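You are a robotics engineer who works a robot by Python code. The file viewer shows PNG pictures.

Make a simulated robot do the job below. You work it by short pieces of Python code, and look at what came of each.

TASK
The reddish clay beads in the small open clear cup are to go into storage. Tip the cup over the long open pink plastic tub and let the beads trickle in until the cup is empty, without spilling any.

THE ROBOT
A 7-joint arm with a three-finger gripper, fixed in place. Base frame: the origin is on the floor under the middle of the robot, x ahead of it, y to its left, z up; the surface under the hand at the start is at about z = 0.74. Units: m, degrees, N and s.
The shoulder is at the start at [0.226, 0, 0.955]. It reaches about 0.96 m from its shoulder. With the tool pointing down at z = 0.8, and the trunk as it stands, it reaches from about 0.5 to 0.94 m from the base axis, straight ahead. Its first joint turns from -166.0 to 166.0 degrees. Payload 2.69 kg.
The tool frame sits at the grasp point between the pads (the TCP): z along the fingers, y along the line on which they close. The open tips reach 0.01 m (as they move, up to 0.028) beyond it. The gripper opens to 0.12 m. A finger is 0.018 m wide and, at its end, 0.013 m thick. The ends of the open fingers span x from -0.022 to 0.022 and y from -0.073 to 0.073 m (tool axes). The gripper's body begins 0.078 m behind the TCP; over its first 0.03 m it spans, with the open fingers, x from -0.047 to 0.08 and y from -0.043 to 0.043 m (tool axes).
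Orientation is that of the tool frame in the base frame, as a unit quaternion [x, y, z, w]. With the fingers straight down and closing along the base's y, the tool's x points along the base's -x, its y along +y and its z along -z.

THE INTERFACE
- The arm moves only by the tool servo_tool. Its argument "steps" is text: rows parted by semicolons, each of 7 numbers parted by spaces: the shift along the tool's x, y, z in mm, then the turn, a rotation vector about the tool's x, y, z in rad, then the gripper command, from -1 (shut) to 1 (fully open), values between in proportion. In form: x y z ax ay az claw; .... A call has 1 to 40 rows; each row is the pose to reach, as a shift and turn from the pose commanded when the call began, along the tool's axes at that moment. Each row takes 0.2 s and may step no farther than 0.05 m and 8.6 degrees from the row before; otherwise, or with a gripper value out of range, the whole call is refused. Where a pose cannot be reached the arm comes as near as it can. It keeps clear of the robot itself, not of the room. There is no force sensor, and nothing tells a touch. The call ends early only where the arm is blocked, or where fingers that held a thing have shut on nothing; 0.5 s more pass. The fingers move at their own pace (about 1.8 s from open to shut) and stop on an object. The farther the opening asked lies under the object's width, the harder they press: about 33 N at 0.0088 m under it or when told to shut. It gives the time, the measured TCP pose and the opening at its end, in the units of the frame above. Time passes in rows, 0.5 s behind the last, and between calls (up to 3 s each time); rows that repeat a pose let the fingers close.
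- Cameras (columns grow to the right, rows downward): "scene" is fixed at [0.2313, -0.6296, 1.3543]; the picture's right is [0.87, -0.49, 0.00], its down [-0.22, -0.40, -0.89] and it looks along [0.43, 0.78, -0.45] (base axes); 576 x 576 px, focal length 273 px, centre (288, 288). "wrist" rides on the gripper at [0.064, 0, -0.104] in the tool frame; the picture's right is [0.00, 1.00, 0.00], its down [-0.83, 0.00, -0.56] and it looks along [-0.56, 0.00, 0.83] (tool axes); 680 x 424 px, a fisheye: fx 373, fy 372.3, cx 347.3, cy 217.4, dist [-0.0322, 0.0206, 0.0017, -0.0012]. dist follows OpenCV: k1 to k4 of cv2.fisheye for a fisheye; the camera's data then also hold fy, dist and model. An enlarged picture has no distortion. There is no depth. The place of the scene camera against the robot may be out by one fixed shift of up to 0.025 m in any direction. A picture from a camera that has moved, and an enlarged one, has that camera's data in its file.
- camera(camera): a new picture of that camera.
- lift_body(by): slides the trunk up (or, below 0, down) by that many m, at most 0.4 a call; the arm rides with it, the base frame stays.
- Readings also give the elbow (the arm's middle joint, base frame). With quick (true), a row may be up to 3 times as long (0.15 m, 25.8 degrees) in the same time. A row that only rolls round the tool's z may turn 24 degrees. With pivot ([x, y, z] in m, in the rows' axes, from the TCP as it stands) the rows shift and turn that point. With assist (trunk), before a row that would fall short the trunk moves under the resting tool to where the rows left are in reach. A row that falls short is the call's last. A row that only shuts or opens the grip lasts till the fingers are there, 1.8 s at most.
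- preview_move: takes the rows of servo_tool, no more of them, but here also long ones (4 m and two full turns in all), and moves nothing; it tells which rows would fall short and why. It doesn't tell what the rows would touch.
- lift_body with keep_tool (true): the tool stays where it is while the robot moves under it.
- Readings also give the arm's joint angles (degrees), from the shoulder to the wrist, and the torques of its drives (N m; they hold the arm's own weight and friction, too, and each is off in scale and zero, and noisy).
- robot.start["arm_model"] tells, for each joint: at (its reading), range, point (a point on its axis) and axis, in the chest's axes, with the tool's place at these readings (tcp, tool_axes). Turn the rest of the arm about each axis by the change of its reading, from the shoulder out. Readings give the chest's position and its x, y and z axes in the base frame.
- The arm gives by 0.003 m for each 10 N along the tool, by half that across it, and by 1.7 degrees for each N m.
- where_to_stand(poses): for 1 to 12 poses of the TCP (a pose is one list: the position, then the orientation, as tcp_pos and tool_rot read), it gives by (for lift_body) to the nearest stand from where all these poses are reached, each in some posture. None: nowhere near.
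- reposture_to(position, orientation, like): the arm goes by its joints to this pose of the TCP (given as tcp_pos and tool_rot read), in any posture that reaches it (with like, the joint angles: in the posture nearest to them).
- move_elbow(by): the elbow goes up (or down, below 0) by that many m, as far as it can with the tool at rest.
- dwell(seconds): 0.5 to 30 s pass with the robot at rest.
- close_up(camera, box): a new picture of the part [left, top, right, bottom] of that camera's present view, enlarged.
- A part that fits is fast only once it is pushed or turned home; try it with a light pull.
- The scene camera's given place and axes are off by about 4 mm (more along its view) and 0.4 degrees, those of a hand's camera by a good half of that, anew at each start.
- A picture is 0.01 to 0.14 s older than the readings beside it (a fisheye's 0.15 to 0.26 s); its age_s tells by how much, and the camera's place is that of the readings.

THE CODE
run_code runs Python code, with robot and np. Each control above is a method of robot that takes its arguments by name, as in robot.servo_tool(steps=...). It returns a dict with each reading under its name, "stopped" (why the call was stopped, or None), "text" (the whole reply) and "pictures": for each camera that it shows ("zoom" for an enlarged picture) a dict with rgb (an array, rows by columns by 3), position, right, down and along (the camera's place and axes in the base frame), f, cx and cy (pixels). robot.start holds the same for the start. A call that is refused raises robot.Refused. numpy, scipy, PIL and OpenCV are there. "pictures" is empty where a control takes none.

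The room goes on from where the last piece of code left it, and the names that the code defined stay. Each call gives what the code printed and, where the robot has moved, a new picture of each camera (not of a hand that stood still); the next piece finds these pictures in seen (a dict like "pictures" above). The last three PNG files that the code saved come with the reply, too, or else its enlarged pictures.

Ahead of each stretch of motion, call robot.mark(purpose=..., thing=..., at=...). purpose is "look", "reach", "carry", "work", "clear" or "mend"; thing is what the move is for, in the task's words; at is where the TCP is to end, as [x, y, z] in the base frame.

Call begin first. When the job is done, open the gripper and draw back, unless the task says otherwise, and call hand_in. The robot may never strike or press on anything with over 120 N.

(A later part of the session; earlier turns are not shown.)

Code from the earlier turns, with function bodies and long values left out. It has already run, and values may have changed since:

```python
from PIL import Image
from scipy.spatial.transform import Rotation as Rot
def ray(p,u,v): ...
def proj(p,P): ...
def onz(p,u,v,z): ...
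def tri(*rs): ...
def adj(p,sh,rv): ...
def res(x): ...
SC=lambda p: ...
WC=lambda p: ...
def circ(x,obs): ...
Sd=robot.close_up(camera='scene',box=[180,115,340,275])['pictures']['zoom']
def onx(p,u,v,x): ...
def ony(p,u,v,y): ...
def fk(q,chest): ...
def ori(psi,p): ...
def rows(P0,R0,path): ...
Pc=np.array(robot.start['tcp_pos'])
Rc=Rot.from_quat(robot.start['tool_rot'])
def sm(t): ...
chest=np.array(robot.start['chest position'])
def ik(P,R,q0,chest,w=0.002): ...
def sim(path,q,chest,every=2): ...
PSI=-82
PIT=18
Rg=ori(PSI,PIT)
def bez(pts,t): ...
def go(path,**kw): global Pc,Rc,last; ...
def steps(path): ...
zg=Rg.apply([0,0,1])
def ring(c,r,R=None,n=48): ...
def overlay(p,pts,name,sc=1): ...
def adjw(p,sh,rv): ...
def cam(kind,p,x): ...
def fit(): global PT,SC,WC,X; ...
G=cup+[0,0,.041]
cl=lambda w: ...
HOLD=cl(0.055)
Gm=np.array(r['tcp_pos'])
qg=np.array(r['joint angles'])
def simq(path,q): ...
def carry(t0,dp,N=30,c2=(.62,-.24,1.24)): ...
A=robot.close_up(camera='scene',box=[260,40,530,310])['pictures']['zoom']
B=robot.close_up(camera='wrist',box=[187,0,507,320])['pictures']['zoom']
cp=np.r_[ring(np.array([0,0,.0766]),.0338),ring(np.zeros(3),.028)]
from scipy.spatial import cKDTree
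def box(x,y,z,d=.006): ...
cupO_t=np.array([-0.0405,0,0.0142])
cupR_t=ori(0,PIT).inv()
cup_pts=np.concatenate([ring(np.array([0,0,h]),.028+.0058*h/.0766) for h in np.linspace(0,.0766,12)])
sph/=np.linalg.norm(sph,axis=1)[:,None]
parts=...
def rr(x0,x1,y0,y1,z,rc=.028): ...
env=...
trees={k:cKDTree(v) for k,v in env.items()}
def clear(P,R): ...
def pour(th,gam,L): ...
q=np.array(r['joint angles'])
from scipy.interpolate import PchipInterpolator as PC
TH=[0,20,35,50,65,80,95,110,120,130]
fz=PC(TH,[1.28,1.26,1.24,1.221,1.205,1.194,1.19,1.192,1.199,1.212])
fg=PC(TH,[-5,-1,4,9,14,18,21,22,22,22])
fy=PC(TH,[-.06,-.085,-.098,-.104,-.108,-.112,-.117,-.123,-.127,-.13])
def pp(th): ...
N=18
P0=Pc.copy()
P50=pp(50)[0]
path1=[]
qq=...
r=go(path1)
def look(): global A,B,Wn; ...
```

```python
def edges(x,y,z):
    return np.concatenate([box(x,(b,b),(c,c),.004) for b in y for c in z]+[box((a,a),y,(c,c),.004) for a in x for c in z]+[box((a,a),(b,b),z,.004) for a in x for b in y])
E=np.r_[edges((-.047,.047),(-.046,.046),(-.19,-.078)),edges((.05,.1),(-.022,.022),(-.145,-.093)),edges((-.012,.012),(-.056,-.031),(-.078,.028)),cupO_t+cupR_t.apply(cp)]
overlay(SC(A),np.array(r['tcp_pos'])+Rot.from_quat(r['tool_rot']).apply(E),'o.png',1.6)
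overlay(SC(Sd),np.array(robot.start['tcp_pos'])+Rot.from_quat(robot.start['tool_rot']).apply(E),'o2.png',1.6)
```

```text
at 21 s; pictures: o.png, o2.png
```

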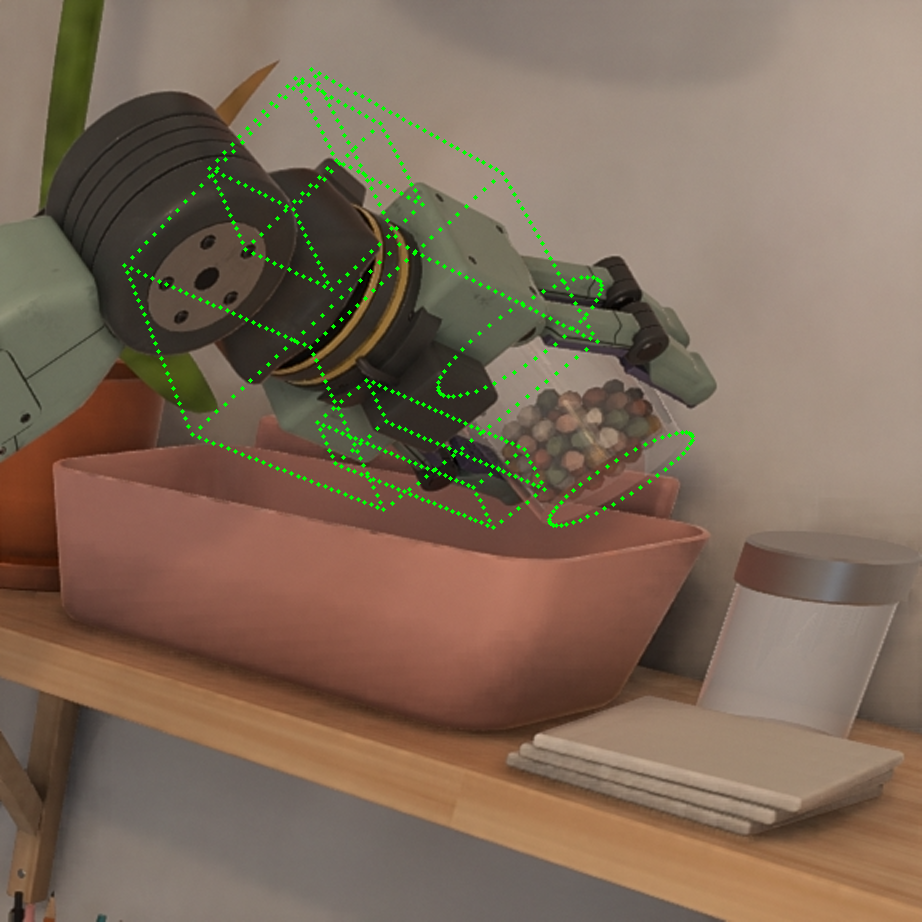

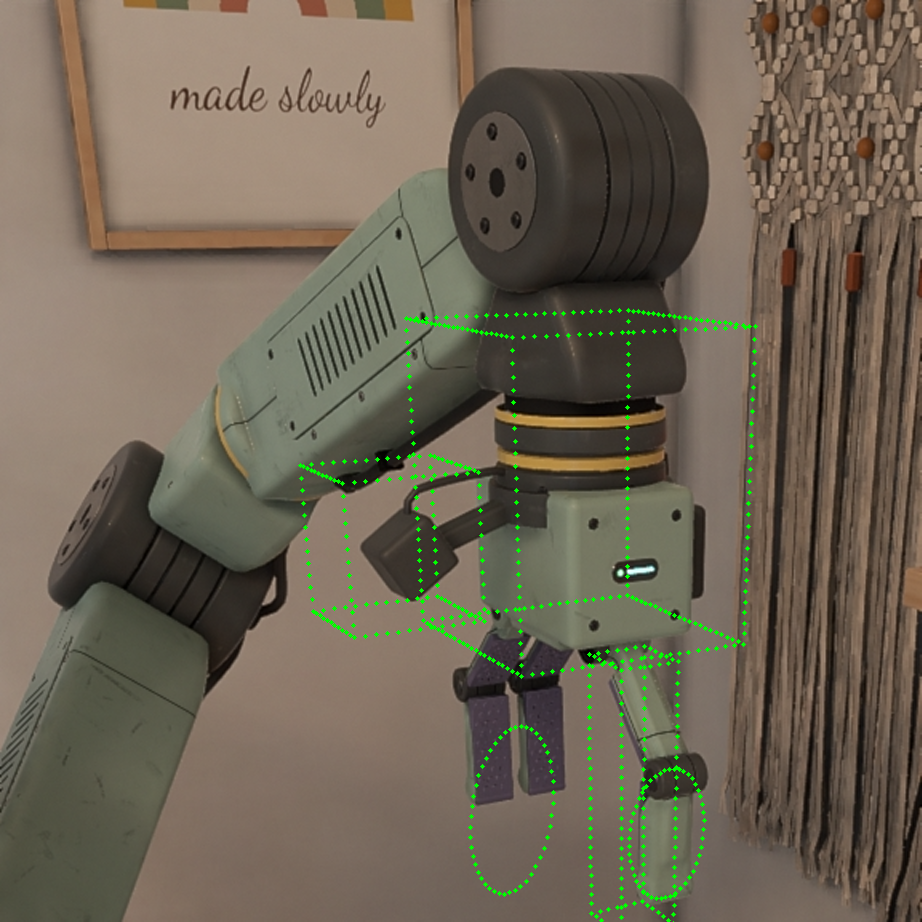

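```python
ths=np.r_[51,53,55.5,58,60.5,63,65,67,np.linspace(68.5,90,20)]
path=[pp(t) for t in ths]
robot.mark(purpose='work',thing='pour the clay beads from the cup into the pink tub',at=pp(112)[0].round(4).tolist())
r=go(path)
def look():
    global A,B,Wn
    A=robot.close_up(camera='scene',box=[375,130,515,270])['pictures']['zoom']
    B=robot.close_up(camera='wrist',box=[0,0,424,424])['pictures']['zoom']
    Image.fromarray(A['rgb']).resize((864,864),Image.BICUBIC).save('a.png');Image.fromarray(B['rgb']).save('b.png')
look()
```

```text
time_s: 27.0
tcp_pos: [1.025, -0.1487, 1.2272]
tool_rot: [0.636, 0.509, 0.309, 0.491]
width: 0.062
joint angles: [-11.6, 104.4, 44.2, 47.2, 127.3, 63.0, -107.5]
joint torques: [1.2, 26.5, -6.11, 4.12, 0.2, -1.85, 0.13]
elbow: [0.5664, 0.0461, 1.0703]
joints allow a turn about the tool's z of: [280.0, -70.0]
trunk travel left (down, up): [-0.532, 0.081]
chest position: [0.1258, 0.0001, 0.9555]
chest axes: [[1.0, 0.0, 0.0], [0.0, 1.0, 0.0], [0.0, 0.0, 1.0]]
err mm [0.9286 0.219  2.4549] deg [-0.0293 -0.1355 -0.0489]
at 28 s; pictures: scene, wrist, a.png, b.png
```

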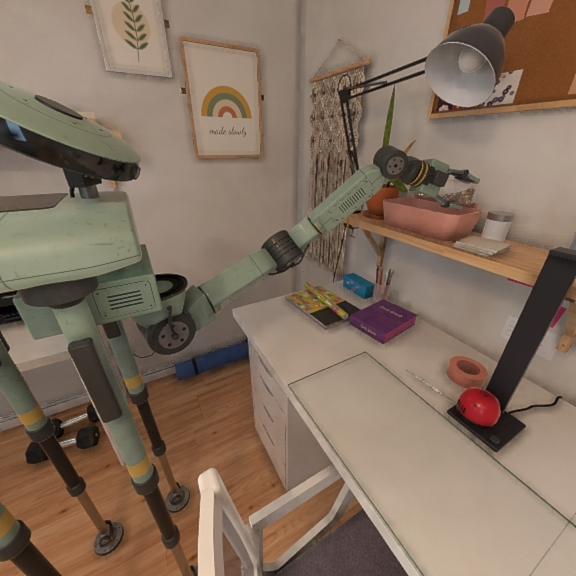

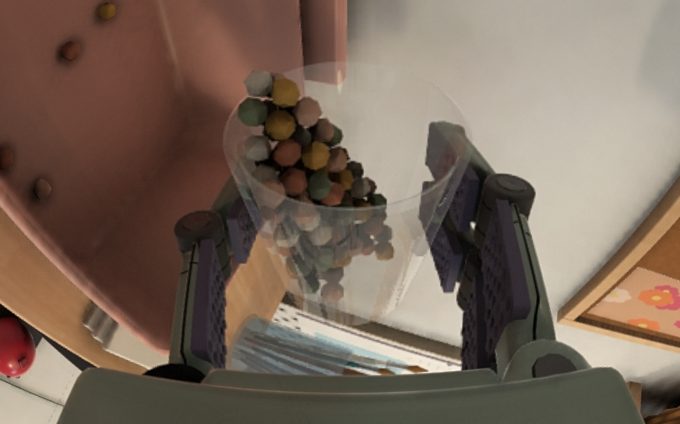

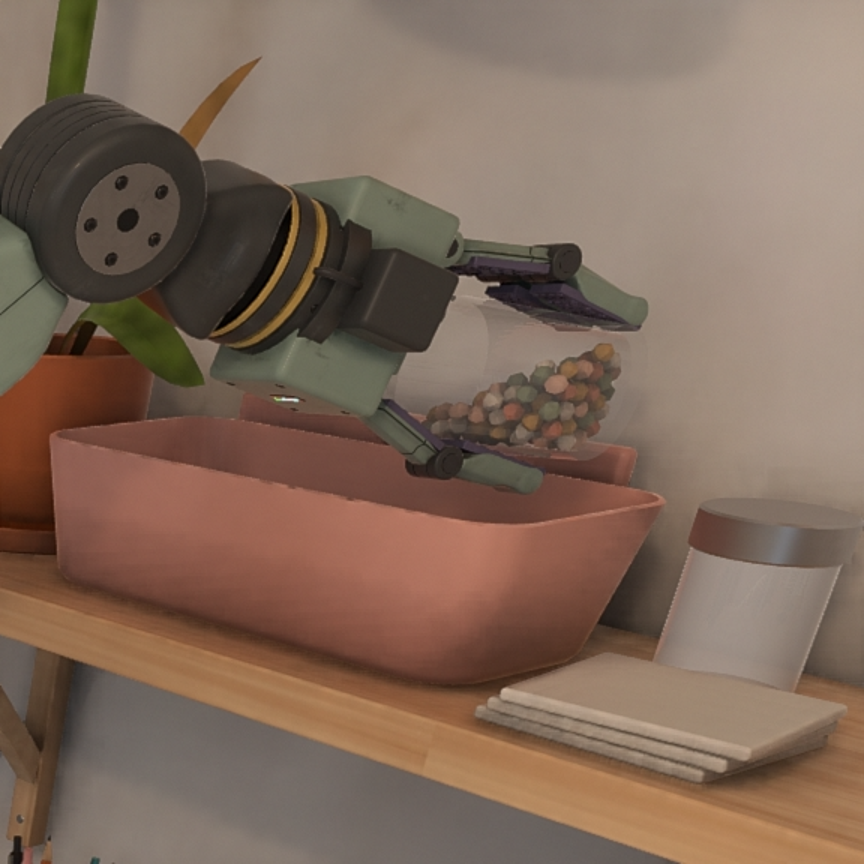

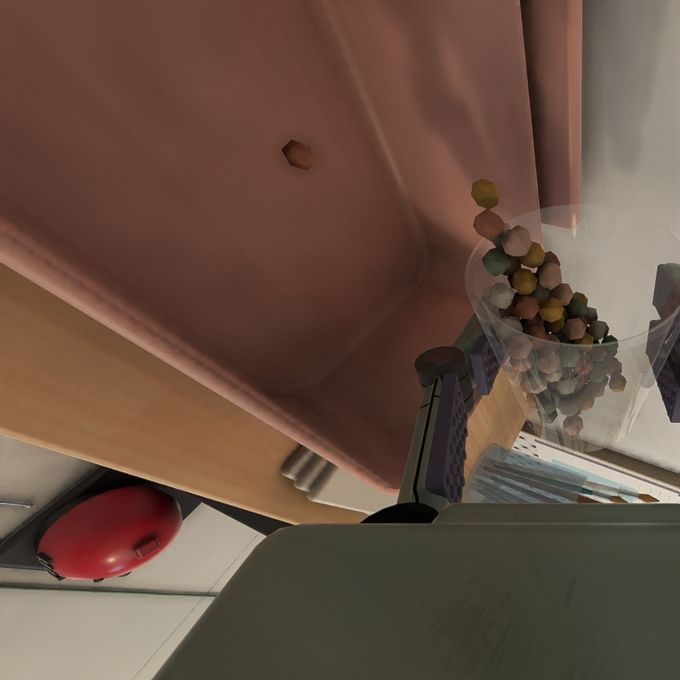

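```python
ths=np.r_[np.linspace(90.8,107,20),108,109.2,110.5,112,113.5,115]
path=[pp(t) for t in ths]
robot.mark(purpose='work',thing='pour the clay beads from the cup into the pink tub',at=pp(115)[0].round(4).tolist())
r=go(path)
look()
```

```text
time_s: 34.5
tcp_pos: [1.025, -0.1412, 1.2413]
tool_rot: [0.521, 0.569, 0.18, 0.61]
width: 0.062
joint angles: [-12.8, 98.6, 35.0, 51.6, 126.9, 57.7, -123.0]
joint torques: [0.1, 25.84, -5.87, 5.64, 0.05, -1.86, 0.09]
elbow: [0.5761, 0.0601, 1.0375]
joints allow a turn about the tool's z of: [300.0, -70.0]
trunk travel left (down, up): [-0.532, 0.081]
chest position: [0.1258, -0.0001, 0.956]
chest axes: [[1.0, 0.0, -0.0002], [0.0, 1.0, 0.0], [0.0002, 0.0, 1.0]]
err mm [ 0.9177 -0.0325  1.4352] deg [-0.0255 -0.0874 -0.0125]
at 35 s; pictures: scene, wrist, a.png, b.png
```

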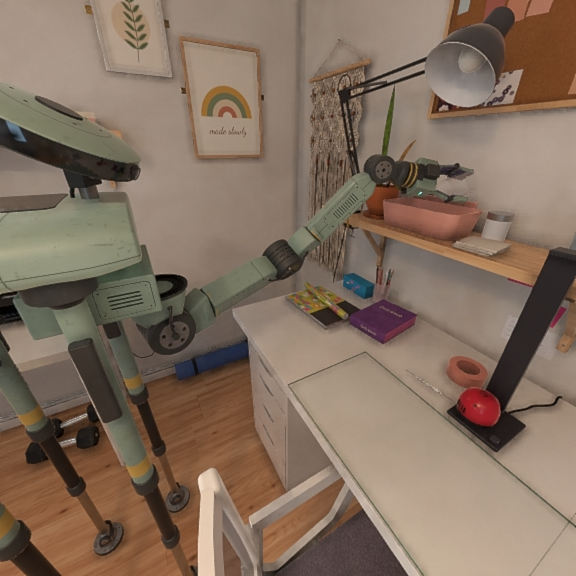

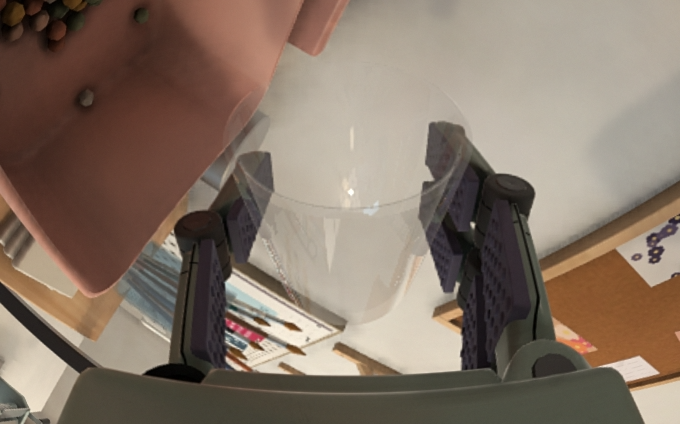

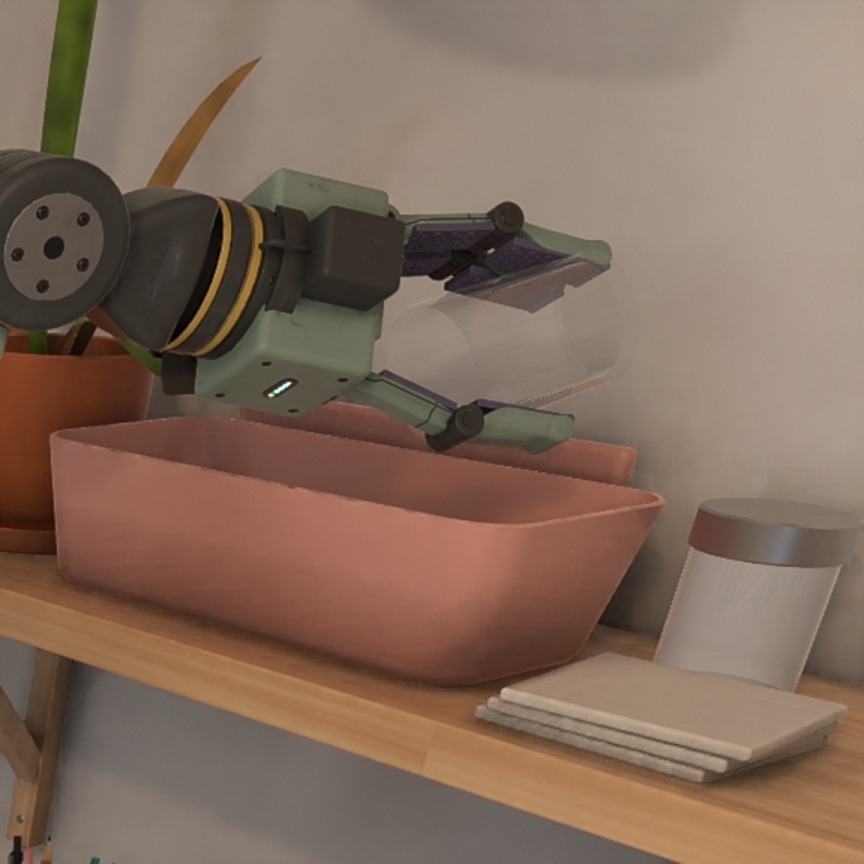

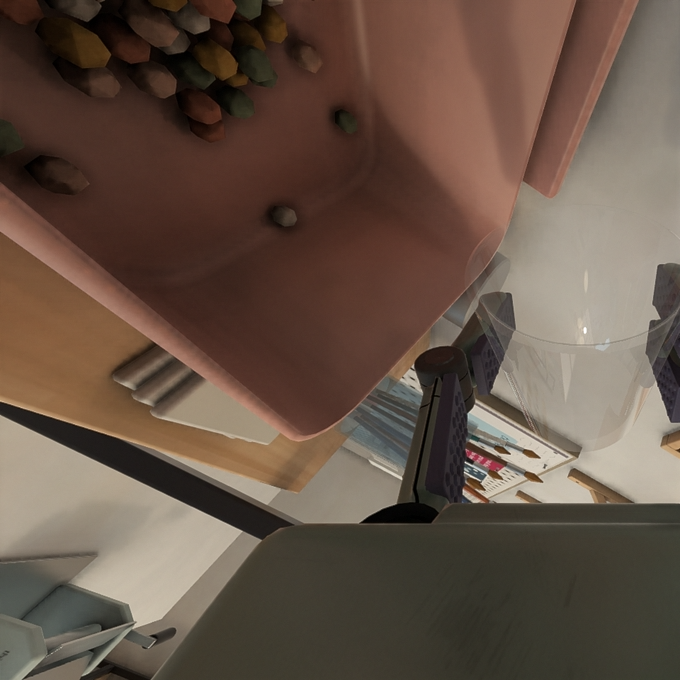

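```python
N=22;P0=Pc.copy();MID=np.array([.885,-.125,1.25])
path=[]
for t in np.linspace(0,1,N+1)[1:]:
    th=115*(1-sm(t))
    R=Rot.from_rotvec([-np.radians(th),0,0])*ori(-10+32*np.sin(np.pi/2*th/115),PIT)
    path.append((bez([P0,P0+[0,-.003,.018],[.98,-.135,1.262],MID],sm(t)),R,HOLD))
print(steps(path),sorted(clear(P,R)[0] for P,R,g in path)[:8])
pv=robot.preview_move(steps=rows(Pc,Rc,path))['text'];print(pv)
if 'every row' in pv and min(clear(P,R)[0][0] for P,R,g in path)>=5:
    robot.mark(purpose='carry',thing='empty clear cup, back to its place on the desk',at=G.round(4).tolist())
    r=go(path)
    A=robot.close_up(camera='scene',box=[330,150,530,350])['pictures']['zoom']
    B=robot.close_up(camera='wrist',box=[60,0,460,400])['pictures']['zoom']
```

```text
(np.float64(0.012691086751021666), np.float64(8.221225083874035)) [(6, 'cam', 'leaf'), (6, 'cam', 'leaf'), (7, 'cam', 'leaf'), (7, 'cam', 'leaf'), (12, 'cam', 'leaf'), (19, 'cam', 'leaf'), (27, 'cam', 'leaf'), (30, 'cup', 'tub')]
every row is in reach
time_s: 39.3
tcp_pos: [0.8859, -0.1241, 1.2519]
tool_rot: [0.806, -0.071, 0.586, 0.054]
width: 0.062
joint angles: [-34.5, 111.8, 54.7, 84.7, 120.7, 73.6, -44.3]
joint torques: [0.37, 18.38, -9.29, -2.49, 1.0, -1.27, 0.08]
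elbow: [0.5135, 0.1614, 1.1075]
joints allow a turn about the tool's z of: [220.0, -150.0]
trunk travel left (down, up): [-0.532, 0.081]
chest position: [0.1265, -0.0009, 0.9564]
chest axes: [[1.0, 0.0, -0.0001], [0.0, 1.0, -0.0001], [0.0001, 0.0001, 1.0]]
err mm [0.9 0.9 1.9] deg [-0.2263 -0.018  -0.2279]
at 39 s; pictures: scene, wrist, 059_zoom.png, 060_zoom.png
```

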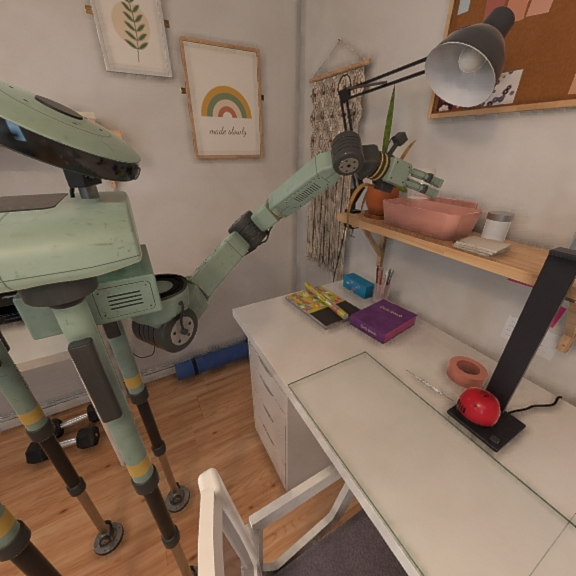

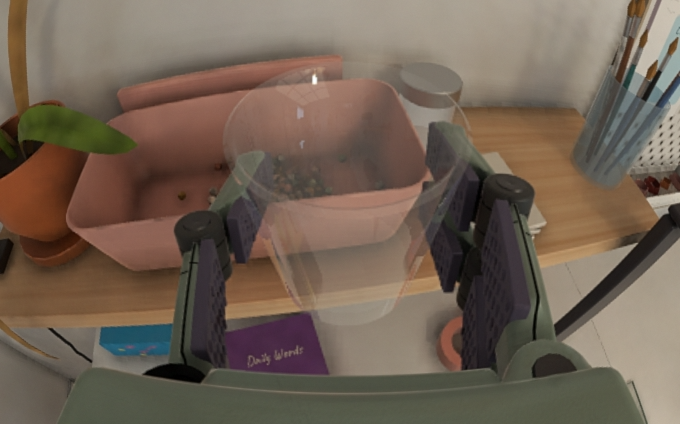

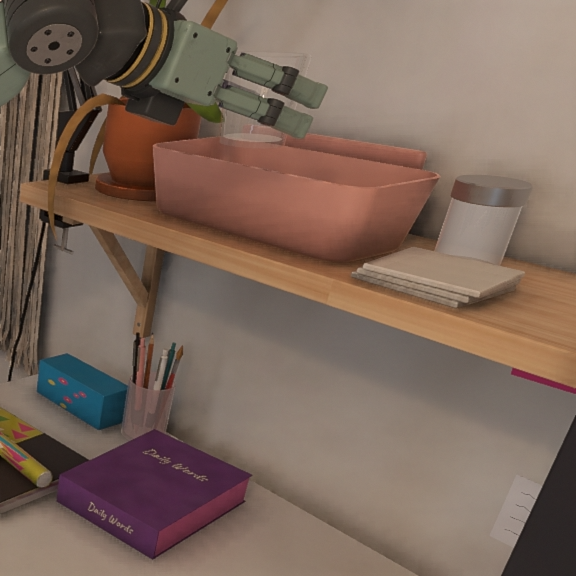

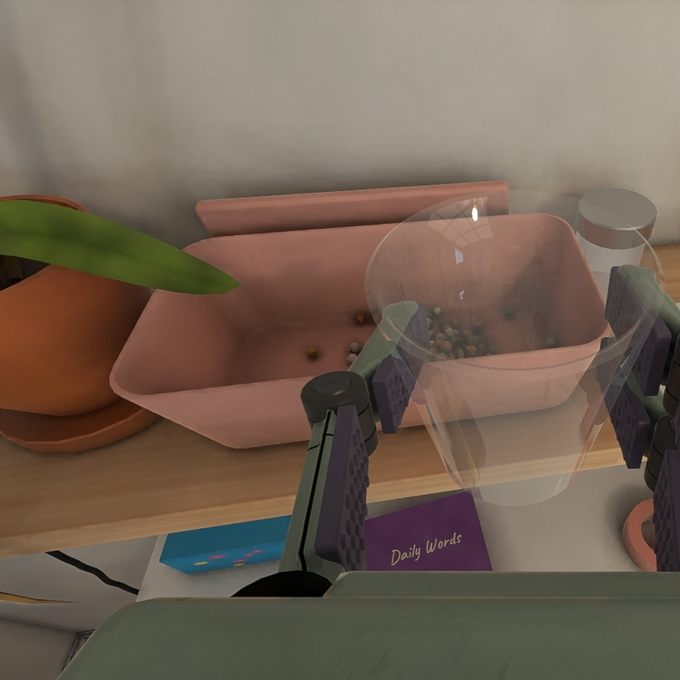

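```python
N=32;P0=Pc.copy();Gd=G+[0,0,-0.0003]
path=[]
for t in np.linspace(0,1,N+1)[1:]:
    u=sm(np.clip(t/.67,0,1))
    path.append((bez([P0,[.62,-.24,1.25],G+[0,0,.17],Gd],sm(t)),ori(-10+(PSI+10)*u,PIT+3*np.sin(np.pi*t)**2),HOLD))
Q,e=simq(path,np.array(r['joint angles']))
print(steps(path),sorted(clear(P,R)[0] for P,R,g in path[:16])[:3],e,np.abs(np.diff(Q,axis=0)).max(0).round(),Q[-1].round(),fk(Q[-1],chest)[2][3])
pv=robot.preview_move(steps=rows(Pc,Rc,path))['text'];print(pv)
if 'every row' in pv and fk(Q[-1],chest)[2][3][2]>0.86:
    robot.mark(purpose='carry',thing='empty clear cup, back to its place on the desk',at=Gd.round(4).tolist())
    r=go(path)
    A=robot.close_up(camera='scene',box=[285,335,385,435])['pictures']['zoom']
    B=robot.close_up(camera='wrist',box=[187,0,507,320])['pictures']['zoom']
```

```text
(np.float64(0.030300996544421935), np.float64(5.038213394149604)) [(56, 'cup', 'tub'), (62, 'cup', 'tub'), (71, 'cup', 'tub')] 0.00013042857230702318 [3. 4. 4. 3. 3. 1. 4.] [-73.  32.  90. 137. 100.  65.  30.] [0.316  0.1728 0.6507]
every row is in reach
at 39 s; pictures: scene, wrist
```

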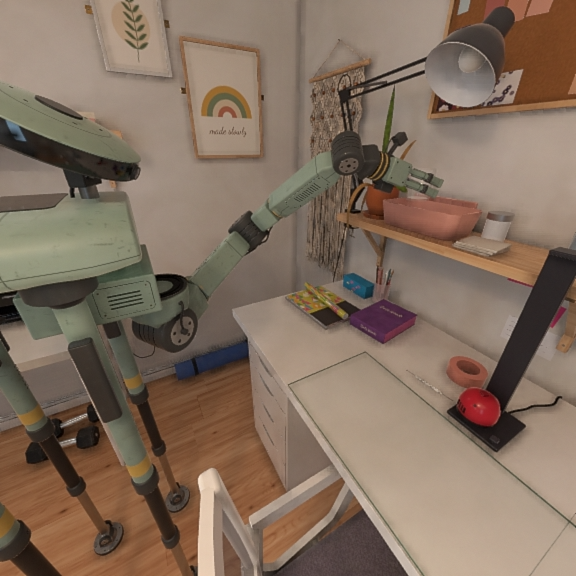

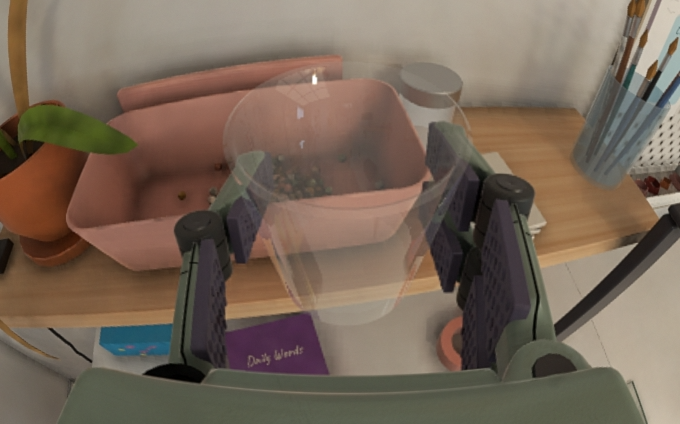

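```python
qn=np.array(r['joint angles'])
for t0,t1 in[(0,.4),(0,.67),(.2,.8),(.35,.9)]:
  for c1 in([.62,-.24,1.25],[.75,-.15,1.2],[.55,-.15,1.25],[.7,-.32,1.22]):
    path=[(bez([P0,c1,G+[0,0,.15],Gd],sm(t)),ori(-10+(PSI+10)*sm(np.clip((t-t0)/(t1-t0),0,1)),PIT),HOLD) for t in np.linspace(0,1,N+1)[1:]]
    Q,e=simq(path,qn);print(t0,t1,c1,'%.2f'%e,Q[-1].round(),fk(Q[-1],chest)[2][3])
for h in(.08,.12):
    qa,e=ik(G+[0,0,h],Rg,qg+[-3,8,-12,0,0,8,-10],chest);print(h,qa.round(1),e,fk(qa,chest)[2][3])
    Q,e=simq([(G+[0,0,h*(1-t)],Rg,0) for t in np.linspace(0,1,9)],qa);print('  down',Q[-1].round(),fk(Q[-1],chest)[2][3])
    for t in np.linspace(0,1,11):
        p,M,pts=fk(qn+(qa-qn)*t,chest);R=Rot.from_matrix(M)
        print('   ',p,'tilt %.0f'%np.degrees(np.arccos((R*cupR_t).apply([0,0,1])[2])),clear(p,R)[0])
```

```text
0 0.4 [0.62, -0.24, 1.25] 0.00 [-72.  22.  85. 137. 103.  76.  32.] [0.3018 0.1182 0.6221]
0 0.4 [0.75, -0.15, 1.2] 0.00 [-70.  17.  81. 137. 105.  81.  34.] [0.296  0.0898 0.6121]
0 0.4 [0.55, -0.15, 1.25] 0.00 [-70.  17.  81. 137. 105.  81.  34.] [0.296  0.0894 0.612 ]
0 0.4 [0.7, -0.32, 1.22] 0.00 [-73.  26.  87. 137. 102.  72.  31.] [0.3069 0.1397 0.6318]
0 0.67 [0.62, -0.24, 1.25] 0.00 [-73.  33.  90. 137. 100.  64.  30.] [0.3177 0.1786 0.6547]
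0 0.67 [0.75, -0.15, 1.2] 0.00 [-73.  32.  90. 137. 100.  65.  30.] [0.3163 0.174  0.6515]
0 0.67 [0.55, -0.15, 1.25] 0.00 [-73.  27.  88. 137. 102.  70.  31.] [0.3087 0.1471 0.6356]
0 0.67 [0.7, -0.32, 1.22] 0.00 [-73.  39.  92. 137.  98.  59.  29.] [0.3265 0.2043 0.6744]
0.2 0.8 [0.62, -0.24, 1.25] 0.00 [-72.  50.  96. 137.  94.  47.  27.] [0.3461 0.2492 0.7226]
0.2 0.8 [0.75, -0.15, 1.2] 0.00 [-72.  50.  96. 137.  94.  47.  27.] [0.3459 0.2488 0.7221]
0.2 0.8 [0.55, -0.15, 1.25] 0.10 [-72.  43.  94. 137.  97.  55.  28.] [0.3327 0.2202 0.6892]
0.2 0.8 [0.7, -0.32, 1.22] 0.00 [-71.  57.  98. 137.  92.  40.  27.] [0.3592 0.2711 0.7566]
0.35 0.9 [0.62, -0.24, 1.25] 3.11 [-27.   4.  33. 137. 110.  94.  38.] [0.2844 0.0078 0.5985]
0.35 0.9 [0.75, -0.15, 1.2] 1.82 [-69.  15.  79. 137. 106.  82.  34.] [0.2944 0.0808 0.6096]
0.35 0.9 [0.55, -0.15, 1.25] 4.64 [-17.   4.  22. 137. 111.  95.  38.] [0.2839 0.0032 0.5983]
0.35 0.9 [0.7, -0.32, 1.22] 1.83 [-73.  34.  91. 137.  99.  63.  30.] [0.3191 0.1828 0.6576]
0.08 [-64.4  94.2  95.8 139.7  61.2  12.9  31.9] 8.144034034394135e-05 [0.413  0.3086 0.9784]
  down [-63.  87. 108. 137.  68.  10.  39.] [0.4174 0.3054 0.926 ]
    [ 0.886  -0.1247  1.2516] tilt 0 (55, 'cup', 'tub')
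    [ 0.8803 -0.1512  1.1991] tilt 7 (39, 'thumb', 'tub')
    [ 0.867  -0.174   1.1429] tilt 14 (20, 'cup', 'shelf')
    [ 0.8458 -0.1931  1.0859] tilt 18 (11, 'thumb', 'shelf')
    [ 0.8168 -0.2084  1.0312] tilt 20 (47, 'thumb', 'shelf')
    [ 0.7812 -0.2206  0.9817] tilt 20 (107, 'thumb', 'shelf')
    [ 0.7406 -0.2301  0.9396] tilt 19 (165, 'thumb', 'shelf')
    [ 0.697  -0.2374  0.9063] tilt 16 (213, 'body', 'shelf')
    [ 0.6526 -0.243   0.8824] tilt 11 (252, 'wrist', 'shelf')
    [ 0.6096 -0.247   0.8677] tilt 6 (288, 'wrist', 'shelf')
    [ 0.5697 -0.2495  0.861 ] tilt 0 (324, 'wrist', 'dry')
0.12 [-65.1  96.6  88.8 139.7  57.4  15.6  28.9] 0.00010622848408044154 [0.4088 0.3091 0.9973]
  down [-63.  87. 108. 137.  68.  10.  39.] [0.4174 0.3054 0.926 ]
    [ 0.886  -0.1247  1.2516] tilt 0 (55, 'cup', 'tub')
    [ 0.8766 -0.1516  1.2051] tilt 7 (44, 'thumb', 'tub')
    [ 0.8604 -0.1751  1.1553] tilt 12 (29, 'cup', 'shelf')
    [ 0.8372 -0.1948  1.1049] tilt 16 (23, 'thumb', 'shelf')
    [ 0.8075 -0.2107  1.0565] tilt 18 (46, 'thumb', 'shelf')
    [ 0.7722 -0.2233  1.0126] tilt 19 (94, 'thumb', 'shelf')
    [ 0.7327 -0.2329  0.975 ] tilt 17 (149, 'thumb', 'shelf')
    [ 0.6909 -0.2399  0.9449] tilt 14 (202, 'thumb', 'shelf')
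    [ 0.6487 -0.2449  0.9228] tilt 10 (248, 'body', 'shelf')
    [ 0.6078 -0.248   0.9085] tilt 5 (281, 'wrist', 'shelf')
    [ 0.5697 -0.2495  0.901 ] tilt 0 (314, 'wrist', 'shelf')
at 39 s; pictures: none, as the robot has not moved
```

```python
P1=np.array([.765,-.17,1.215]);N=8
path=[(bez([P0,[.82,-.145,1.245],P1],sm(t)),ori(-10-20*sm(t),PIT),HOLD) for t in np.linspace(0,1,N+1)[1:]]
print(steps(path),min(clear(P,R)[0] for P,R,g in path))
pv=robot.preview_move(steps=rows(Pc,Rc,path))['text'];print(pv)
assert 'every row' in pv
robot.mark(purpose='carry',thing='empty clear cup, back to its place on the desk',at=Gd.round(4).tolist())
r=go(path)
qn=np.array(r['joint angles']);Pa=G+[0,0,.08]
qa,e=ik(Pa,Rg,qg+[-3,8,-12,0,0,8,-10],chest)
cs=[]
for t in np.linspace(0,1,16):
    p,M,pts=fk(qn+(qa-qn)*t,chest);cs.append(clear(p,Rot.from_matrix(M))[0][0])
print(cs)
assert min(cs)>70
r=robot.reposture_to(position=Pa.tolist(),orientation=Rg.as_quat().tolist(),like=qa.round(1).tolist());print(r['text'])
Pc,Rc=Pa.copy(),Rg
```

```text
(np.float64(0.02443383737764903), np.float64(3.6718750000000004)) (59, 'cup', 'tub')
every row is in reach
time_s: 41.4
tcp_pos: [0.7651, -0.1705, 1.2175]
tool_rot: [0.78, -0.209, 0.569, 0.155]
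width: 0.062
joint angles: [-42.5, 103.1, 45.0, 107.3, 109.1, 72.1, -41.2]
joint torques: [-0.06, 15.79, -8.79, -3.23, 1.04, -1.21, 0.01]
elbow: [0.4964, 0.2181, 1.0637]
joints allow a turn about the tool's z of: [220.0, -170.0]
trunk travel left (down, up): [-0.532, 0.081]
chest position: [0.1264, -0.001, 0.9564]
chest axes: [[1.0, 0.0, 0.0001], [0.0, 1.0, 0.0001], [-0.0001, -0.0001, 1.0]]
err mm [ 0.1 -0.5  2.5] deg [-0.3374 -0.13   -0.165 ]
[140, 122, 111, 109, 114, 126, 144, 168, 195, 222, 248, 264, 276, 291, 308, 324]
time_s: 43.9
tcp_pos: [0.5688, -0.2499, 0.8595]
tool_rot: [0.609, -0.531, 0.445, 0.387]
width: 0.062
joint angles: [-64.3, 94.3, 96.2, 139.6, 60.4, 12.4, 33.1]
joint torques: [1.08, 11.53, -9.52, -0.17, -0.34, -1.38, 0.03]
elbow: [0.4149, 0.312, 0.9794]
trunk travel left (down, up): [-0.532, 0.081]
chest position: [0.1264, -0.001, 0.9564]
chest axes: [[1.0, 0.0, 0.0001], [0.0, 1.0, 0.0], [-0.0001, 0.0, 1.0]]
at 44 s; pictures: scene, wrist
```

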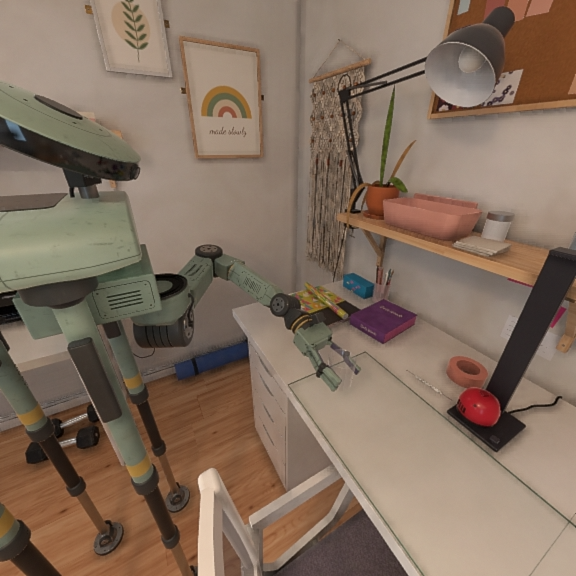

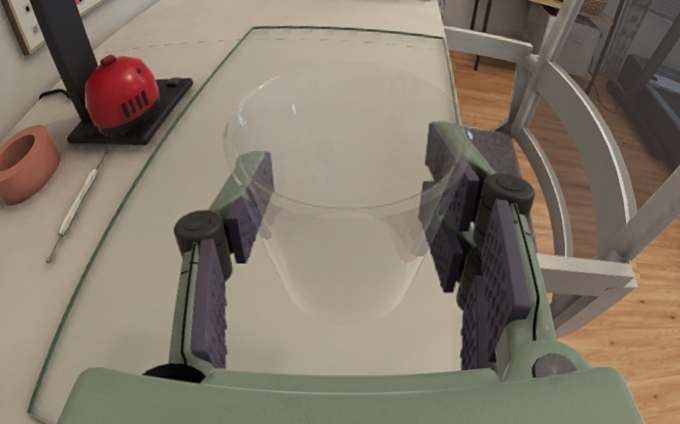

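```python
Pc=np.array(r['tcp_pos']);P0=Pc.copy();Gd=Gm+[-0.0005,0,-0.0008]
path=[(P0+(Gd-P0)*(1-(1-sm(t))**1.3),Rg,HOLD) for t in np.linspace(0,1,10)[1:]]
robot.mark(purpose='carry',thing='empty clear cup, back to its place on the desk',at=Gd.round(4).tolist())
r=go(path)
A=robot.close_up(camera='scene',box=[285,335,385,435])['pictures']['zoom']
B=robot.close_up(camera='wrist',box=[187,0,507,320])['pictures']['zoom']
```

```text
time_s: 45.9
tcp_pos: [0.5715, -0.2487, 0.7834]
tool_rot: [0.611, -0.532, 0.442, 0.385]
width: 0.062
joint angles: [-62.9, 88.0, 107.8, 136.8, 66.3, 9.9, 39.8]
joint torques: [0.71, 12.03, -8.84, 2.24, -0.25, -1.36, 0.0]
elbow: [0.4204, 0.3046, 0.9326]
joints allow a turn about the tool's z of: [140.0, -350.0]
trunk travel left (down, up): [-0.532, 0.081]
chest position: [0.1266, -0.001, 0.956]
chest axes: [[1.0, 0.0, -0.0001], [0.0, 1.0, 0.0], [0.0001, 0.0, 1.0]]
err mm [1.1 1.3 1.3] deg [ 0.223   0.0417 -0.1   ]
at 46 s; pictures: scene, wrist, 069_zoom.png, 070_zoom.png
```

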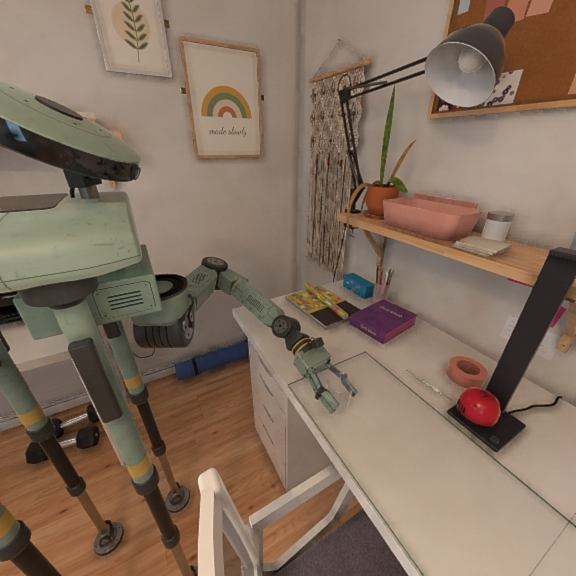

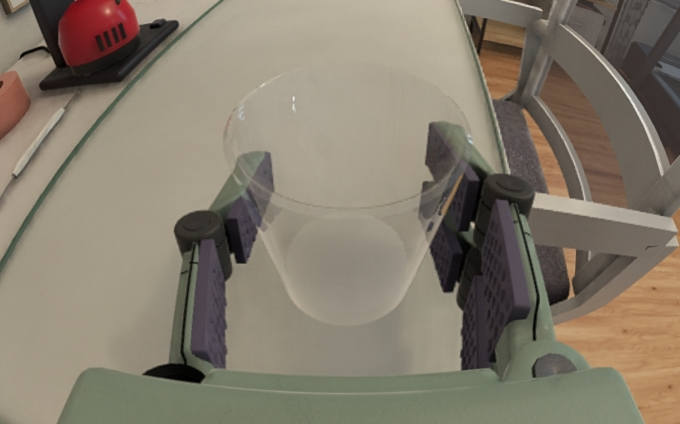

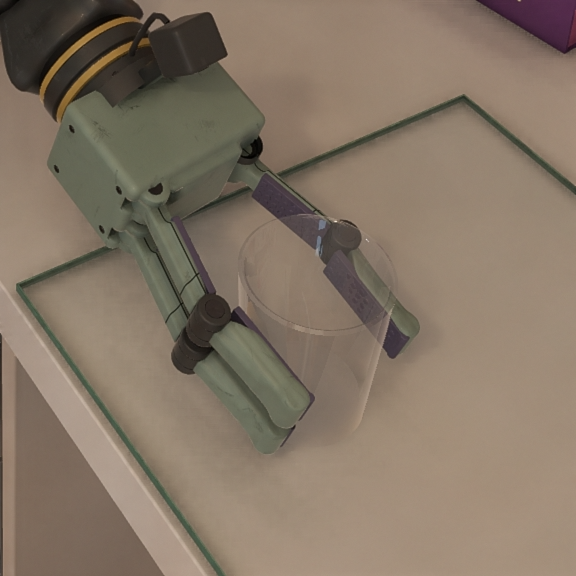

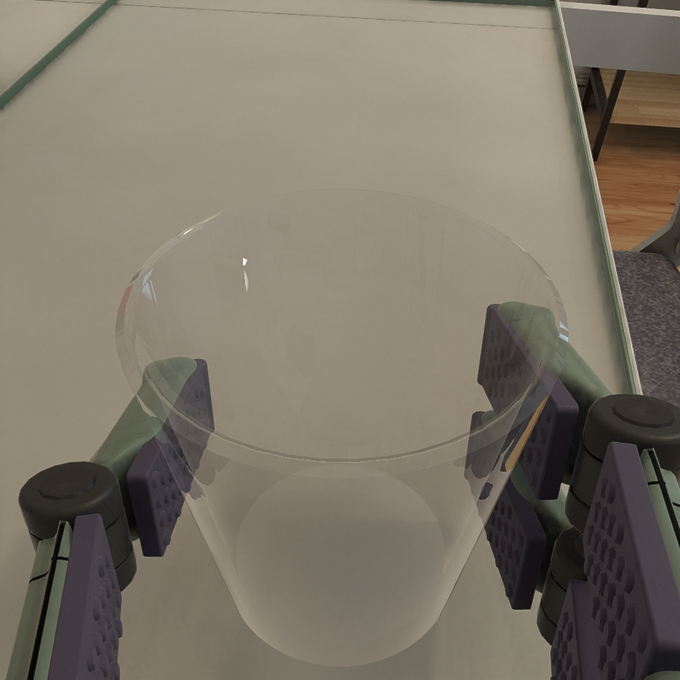

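```python
P0=Pc+[0,0,-0.001];END=P0-0.12*zg+[0.01,0,.07]
path=[(P0,Rg,cl(.061)),(P0,Rg,cl(.072)),(P0,Rg,cl(.085))]
for t in np.linspace(0,1,11)[1:]:
    path.append((bez([P0,P0-0.08*zg+[0,0,.005],END],sm(t)),ori(PSI,PIT+8*sm(t)),cl(min(.12,.085+.12*t))))
pv=robot.preview_move(steps=rows(Pc,Rc,path))['text'];print(pv,steps(path))
assert 'every row' in pv
robot.mark(purpose='clear',thing='empty clear cup',at=END.round(4).tolist())
r=go(path)
A=robot.close_up(camera='scene',box=[330,200,576,446])['pictures']['zoom']
B=robot.close_up(camera='scene',box=[275,265,425,415])['pictures']['zoom']
C=robot.close_up(camera='scene',box=[100,336,340,576])['pictures']['zoom']
```

```text
every row is in reach (np.float64(0.02320480444930638), np.float64(1.1840000000000042))
time_s: 49.4
tcp_pos: [0.5668, -0.1363, 0.8895]
tool_rot: [0.639, -0.557, 0.4, 0.348]
width: 0.12
joint angles: [-82.4, 89.7, 82.9, 138.5, 47.2, 39.6, 42.6]
joint torques: [0.15, 11.53, -8.38, -0.75, -0.69, -1.19, 0.04]
elbow: [0.3054, 0.35, 0.9596]
joints allow a turn about the tool's z of: [150.0, -110.0]
trunk travel left (down, up): [-0.532, 0.081]
chest position: [0.1265, -0.001, 0.956]
chest axes: [[1.0, 0.0, 0.0], [0.0, 1.0, 0.0], [0.0, 0.0, 1.0]]
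err mm [2.2834 0.6839 1.318 ] deg [-0.0413 -0.0553 -0.125 ]
at 49 s; pictures: scene, wrist, 074_zoom.png, 075_zoom.png, 076_zoom.png
```

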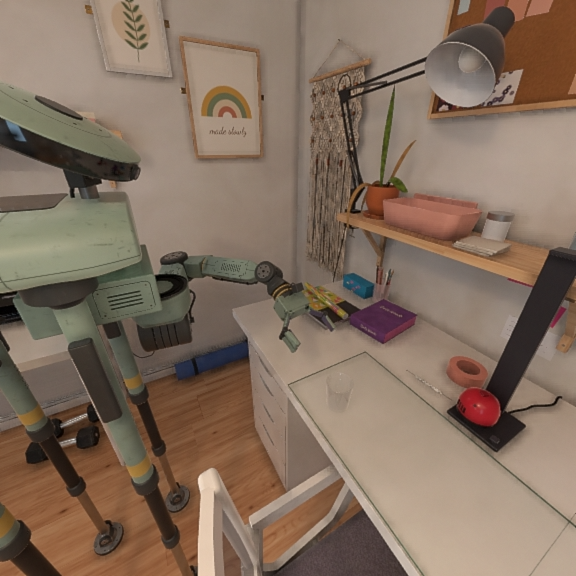

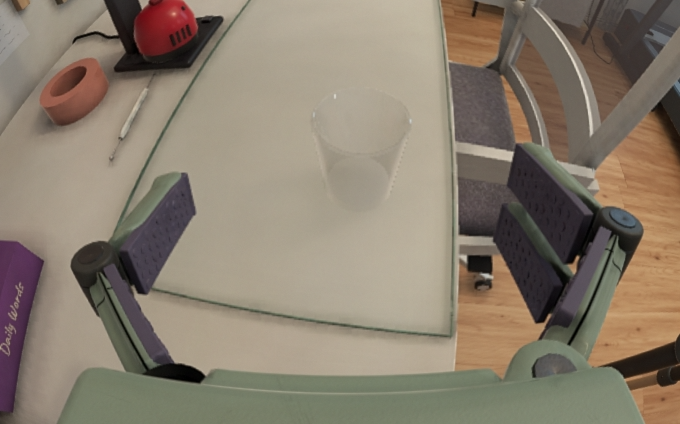

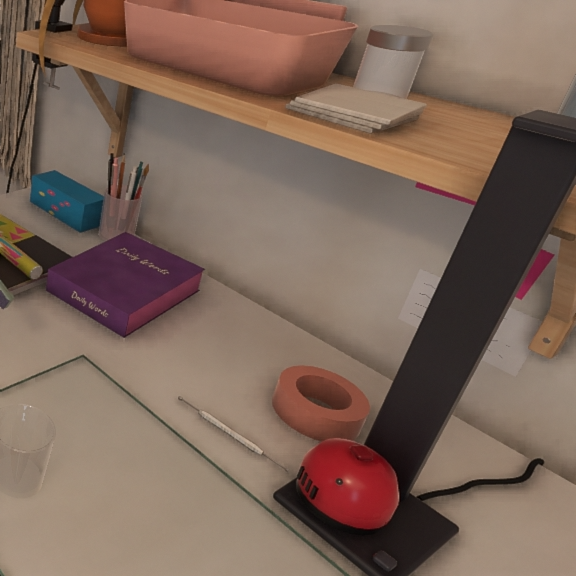

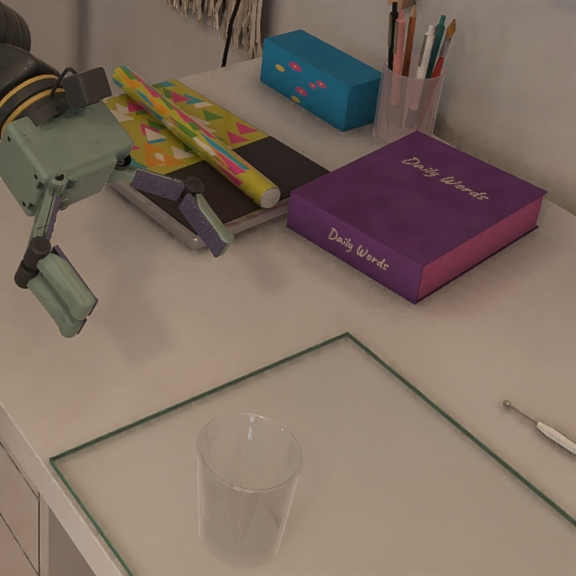

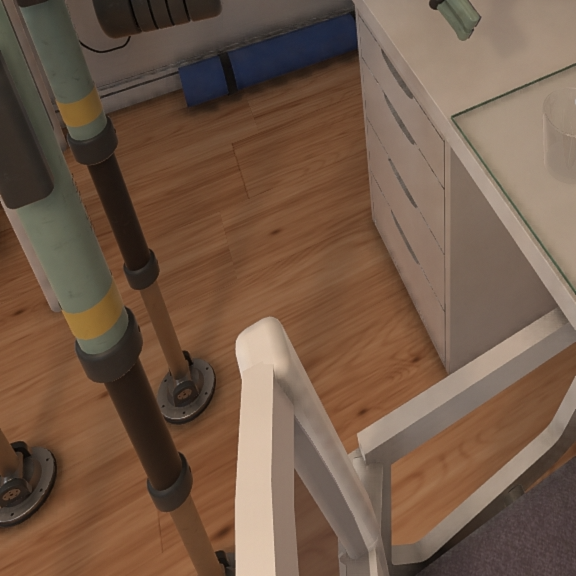

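Request:
hand_in()

```text
Handed in.
```

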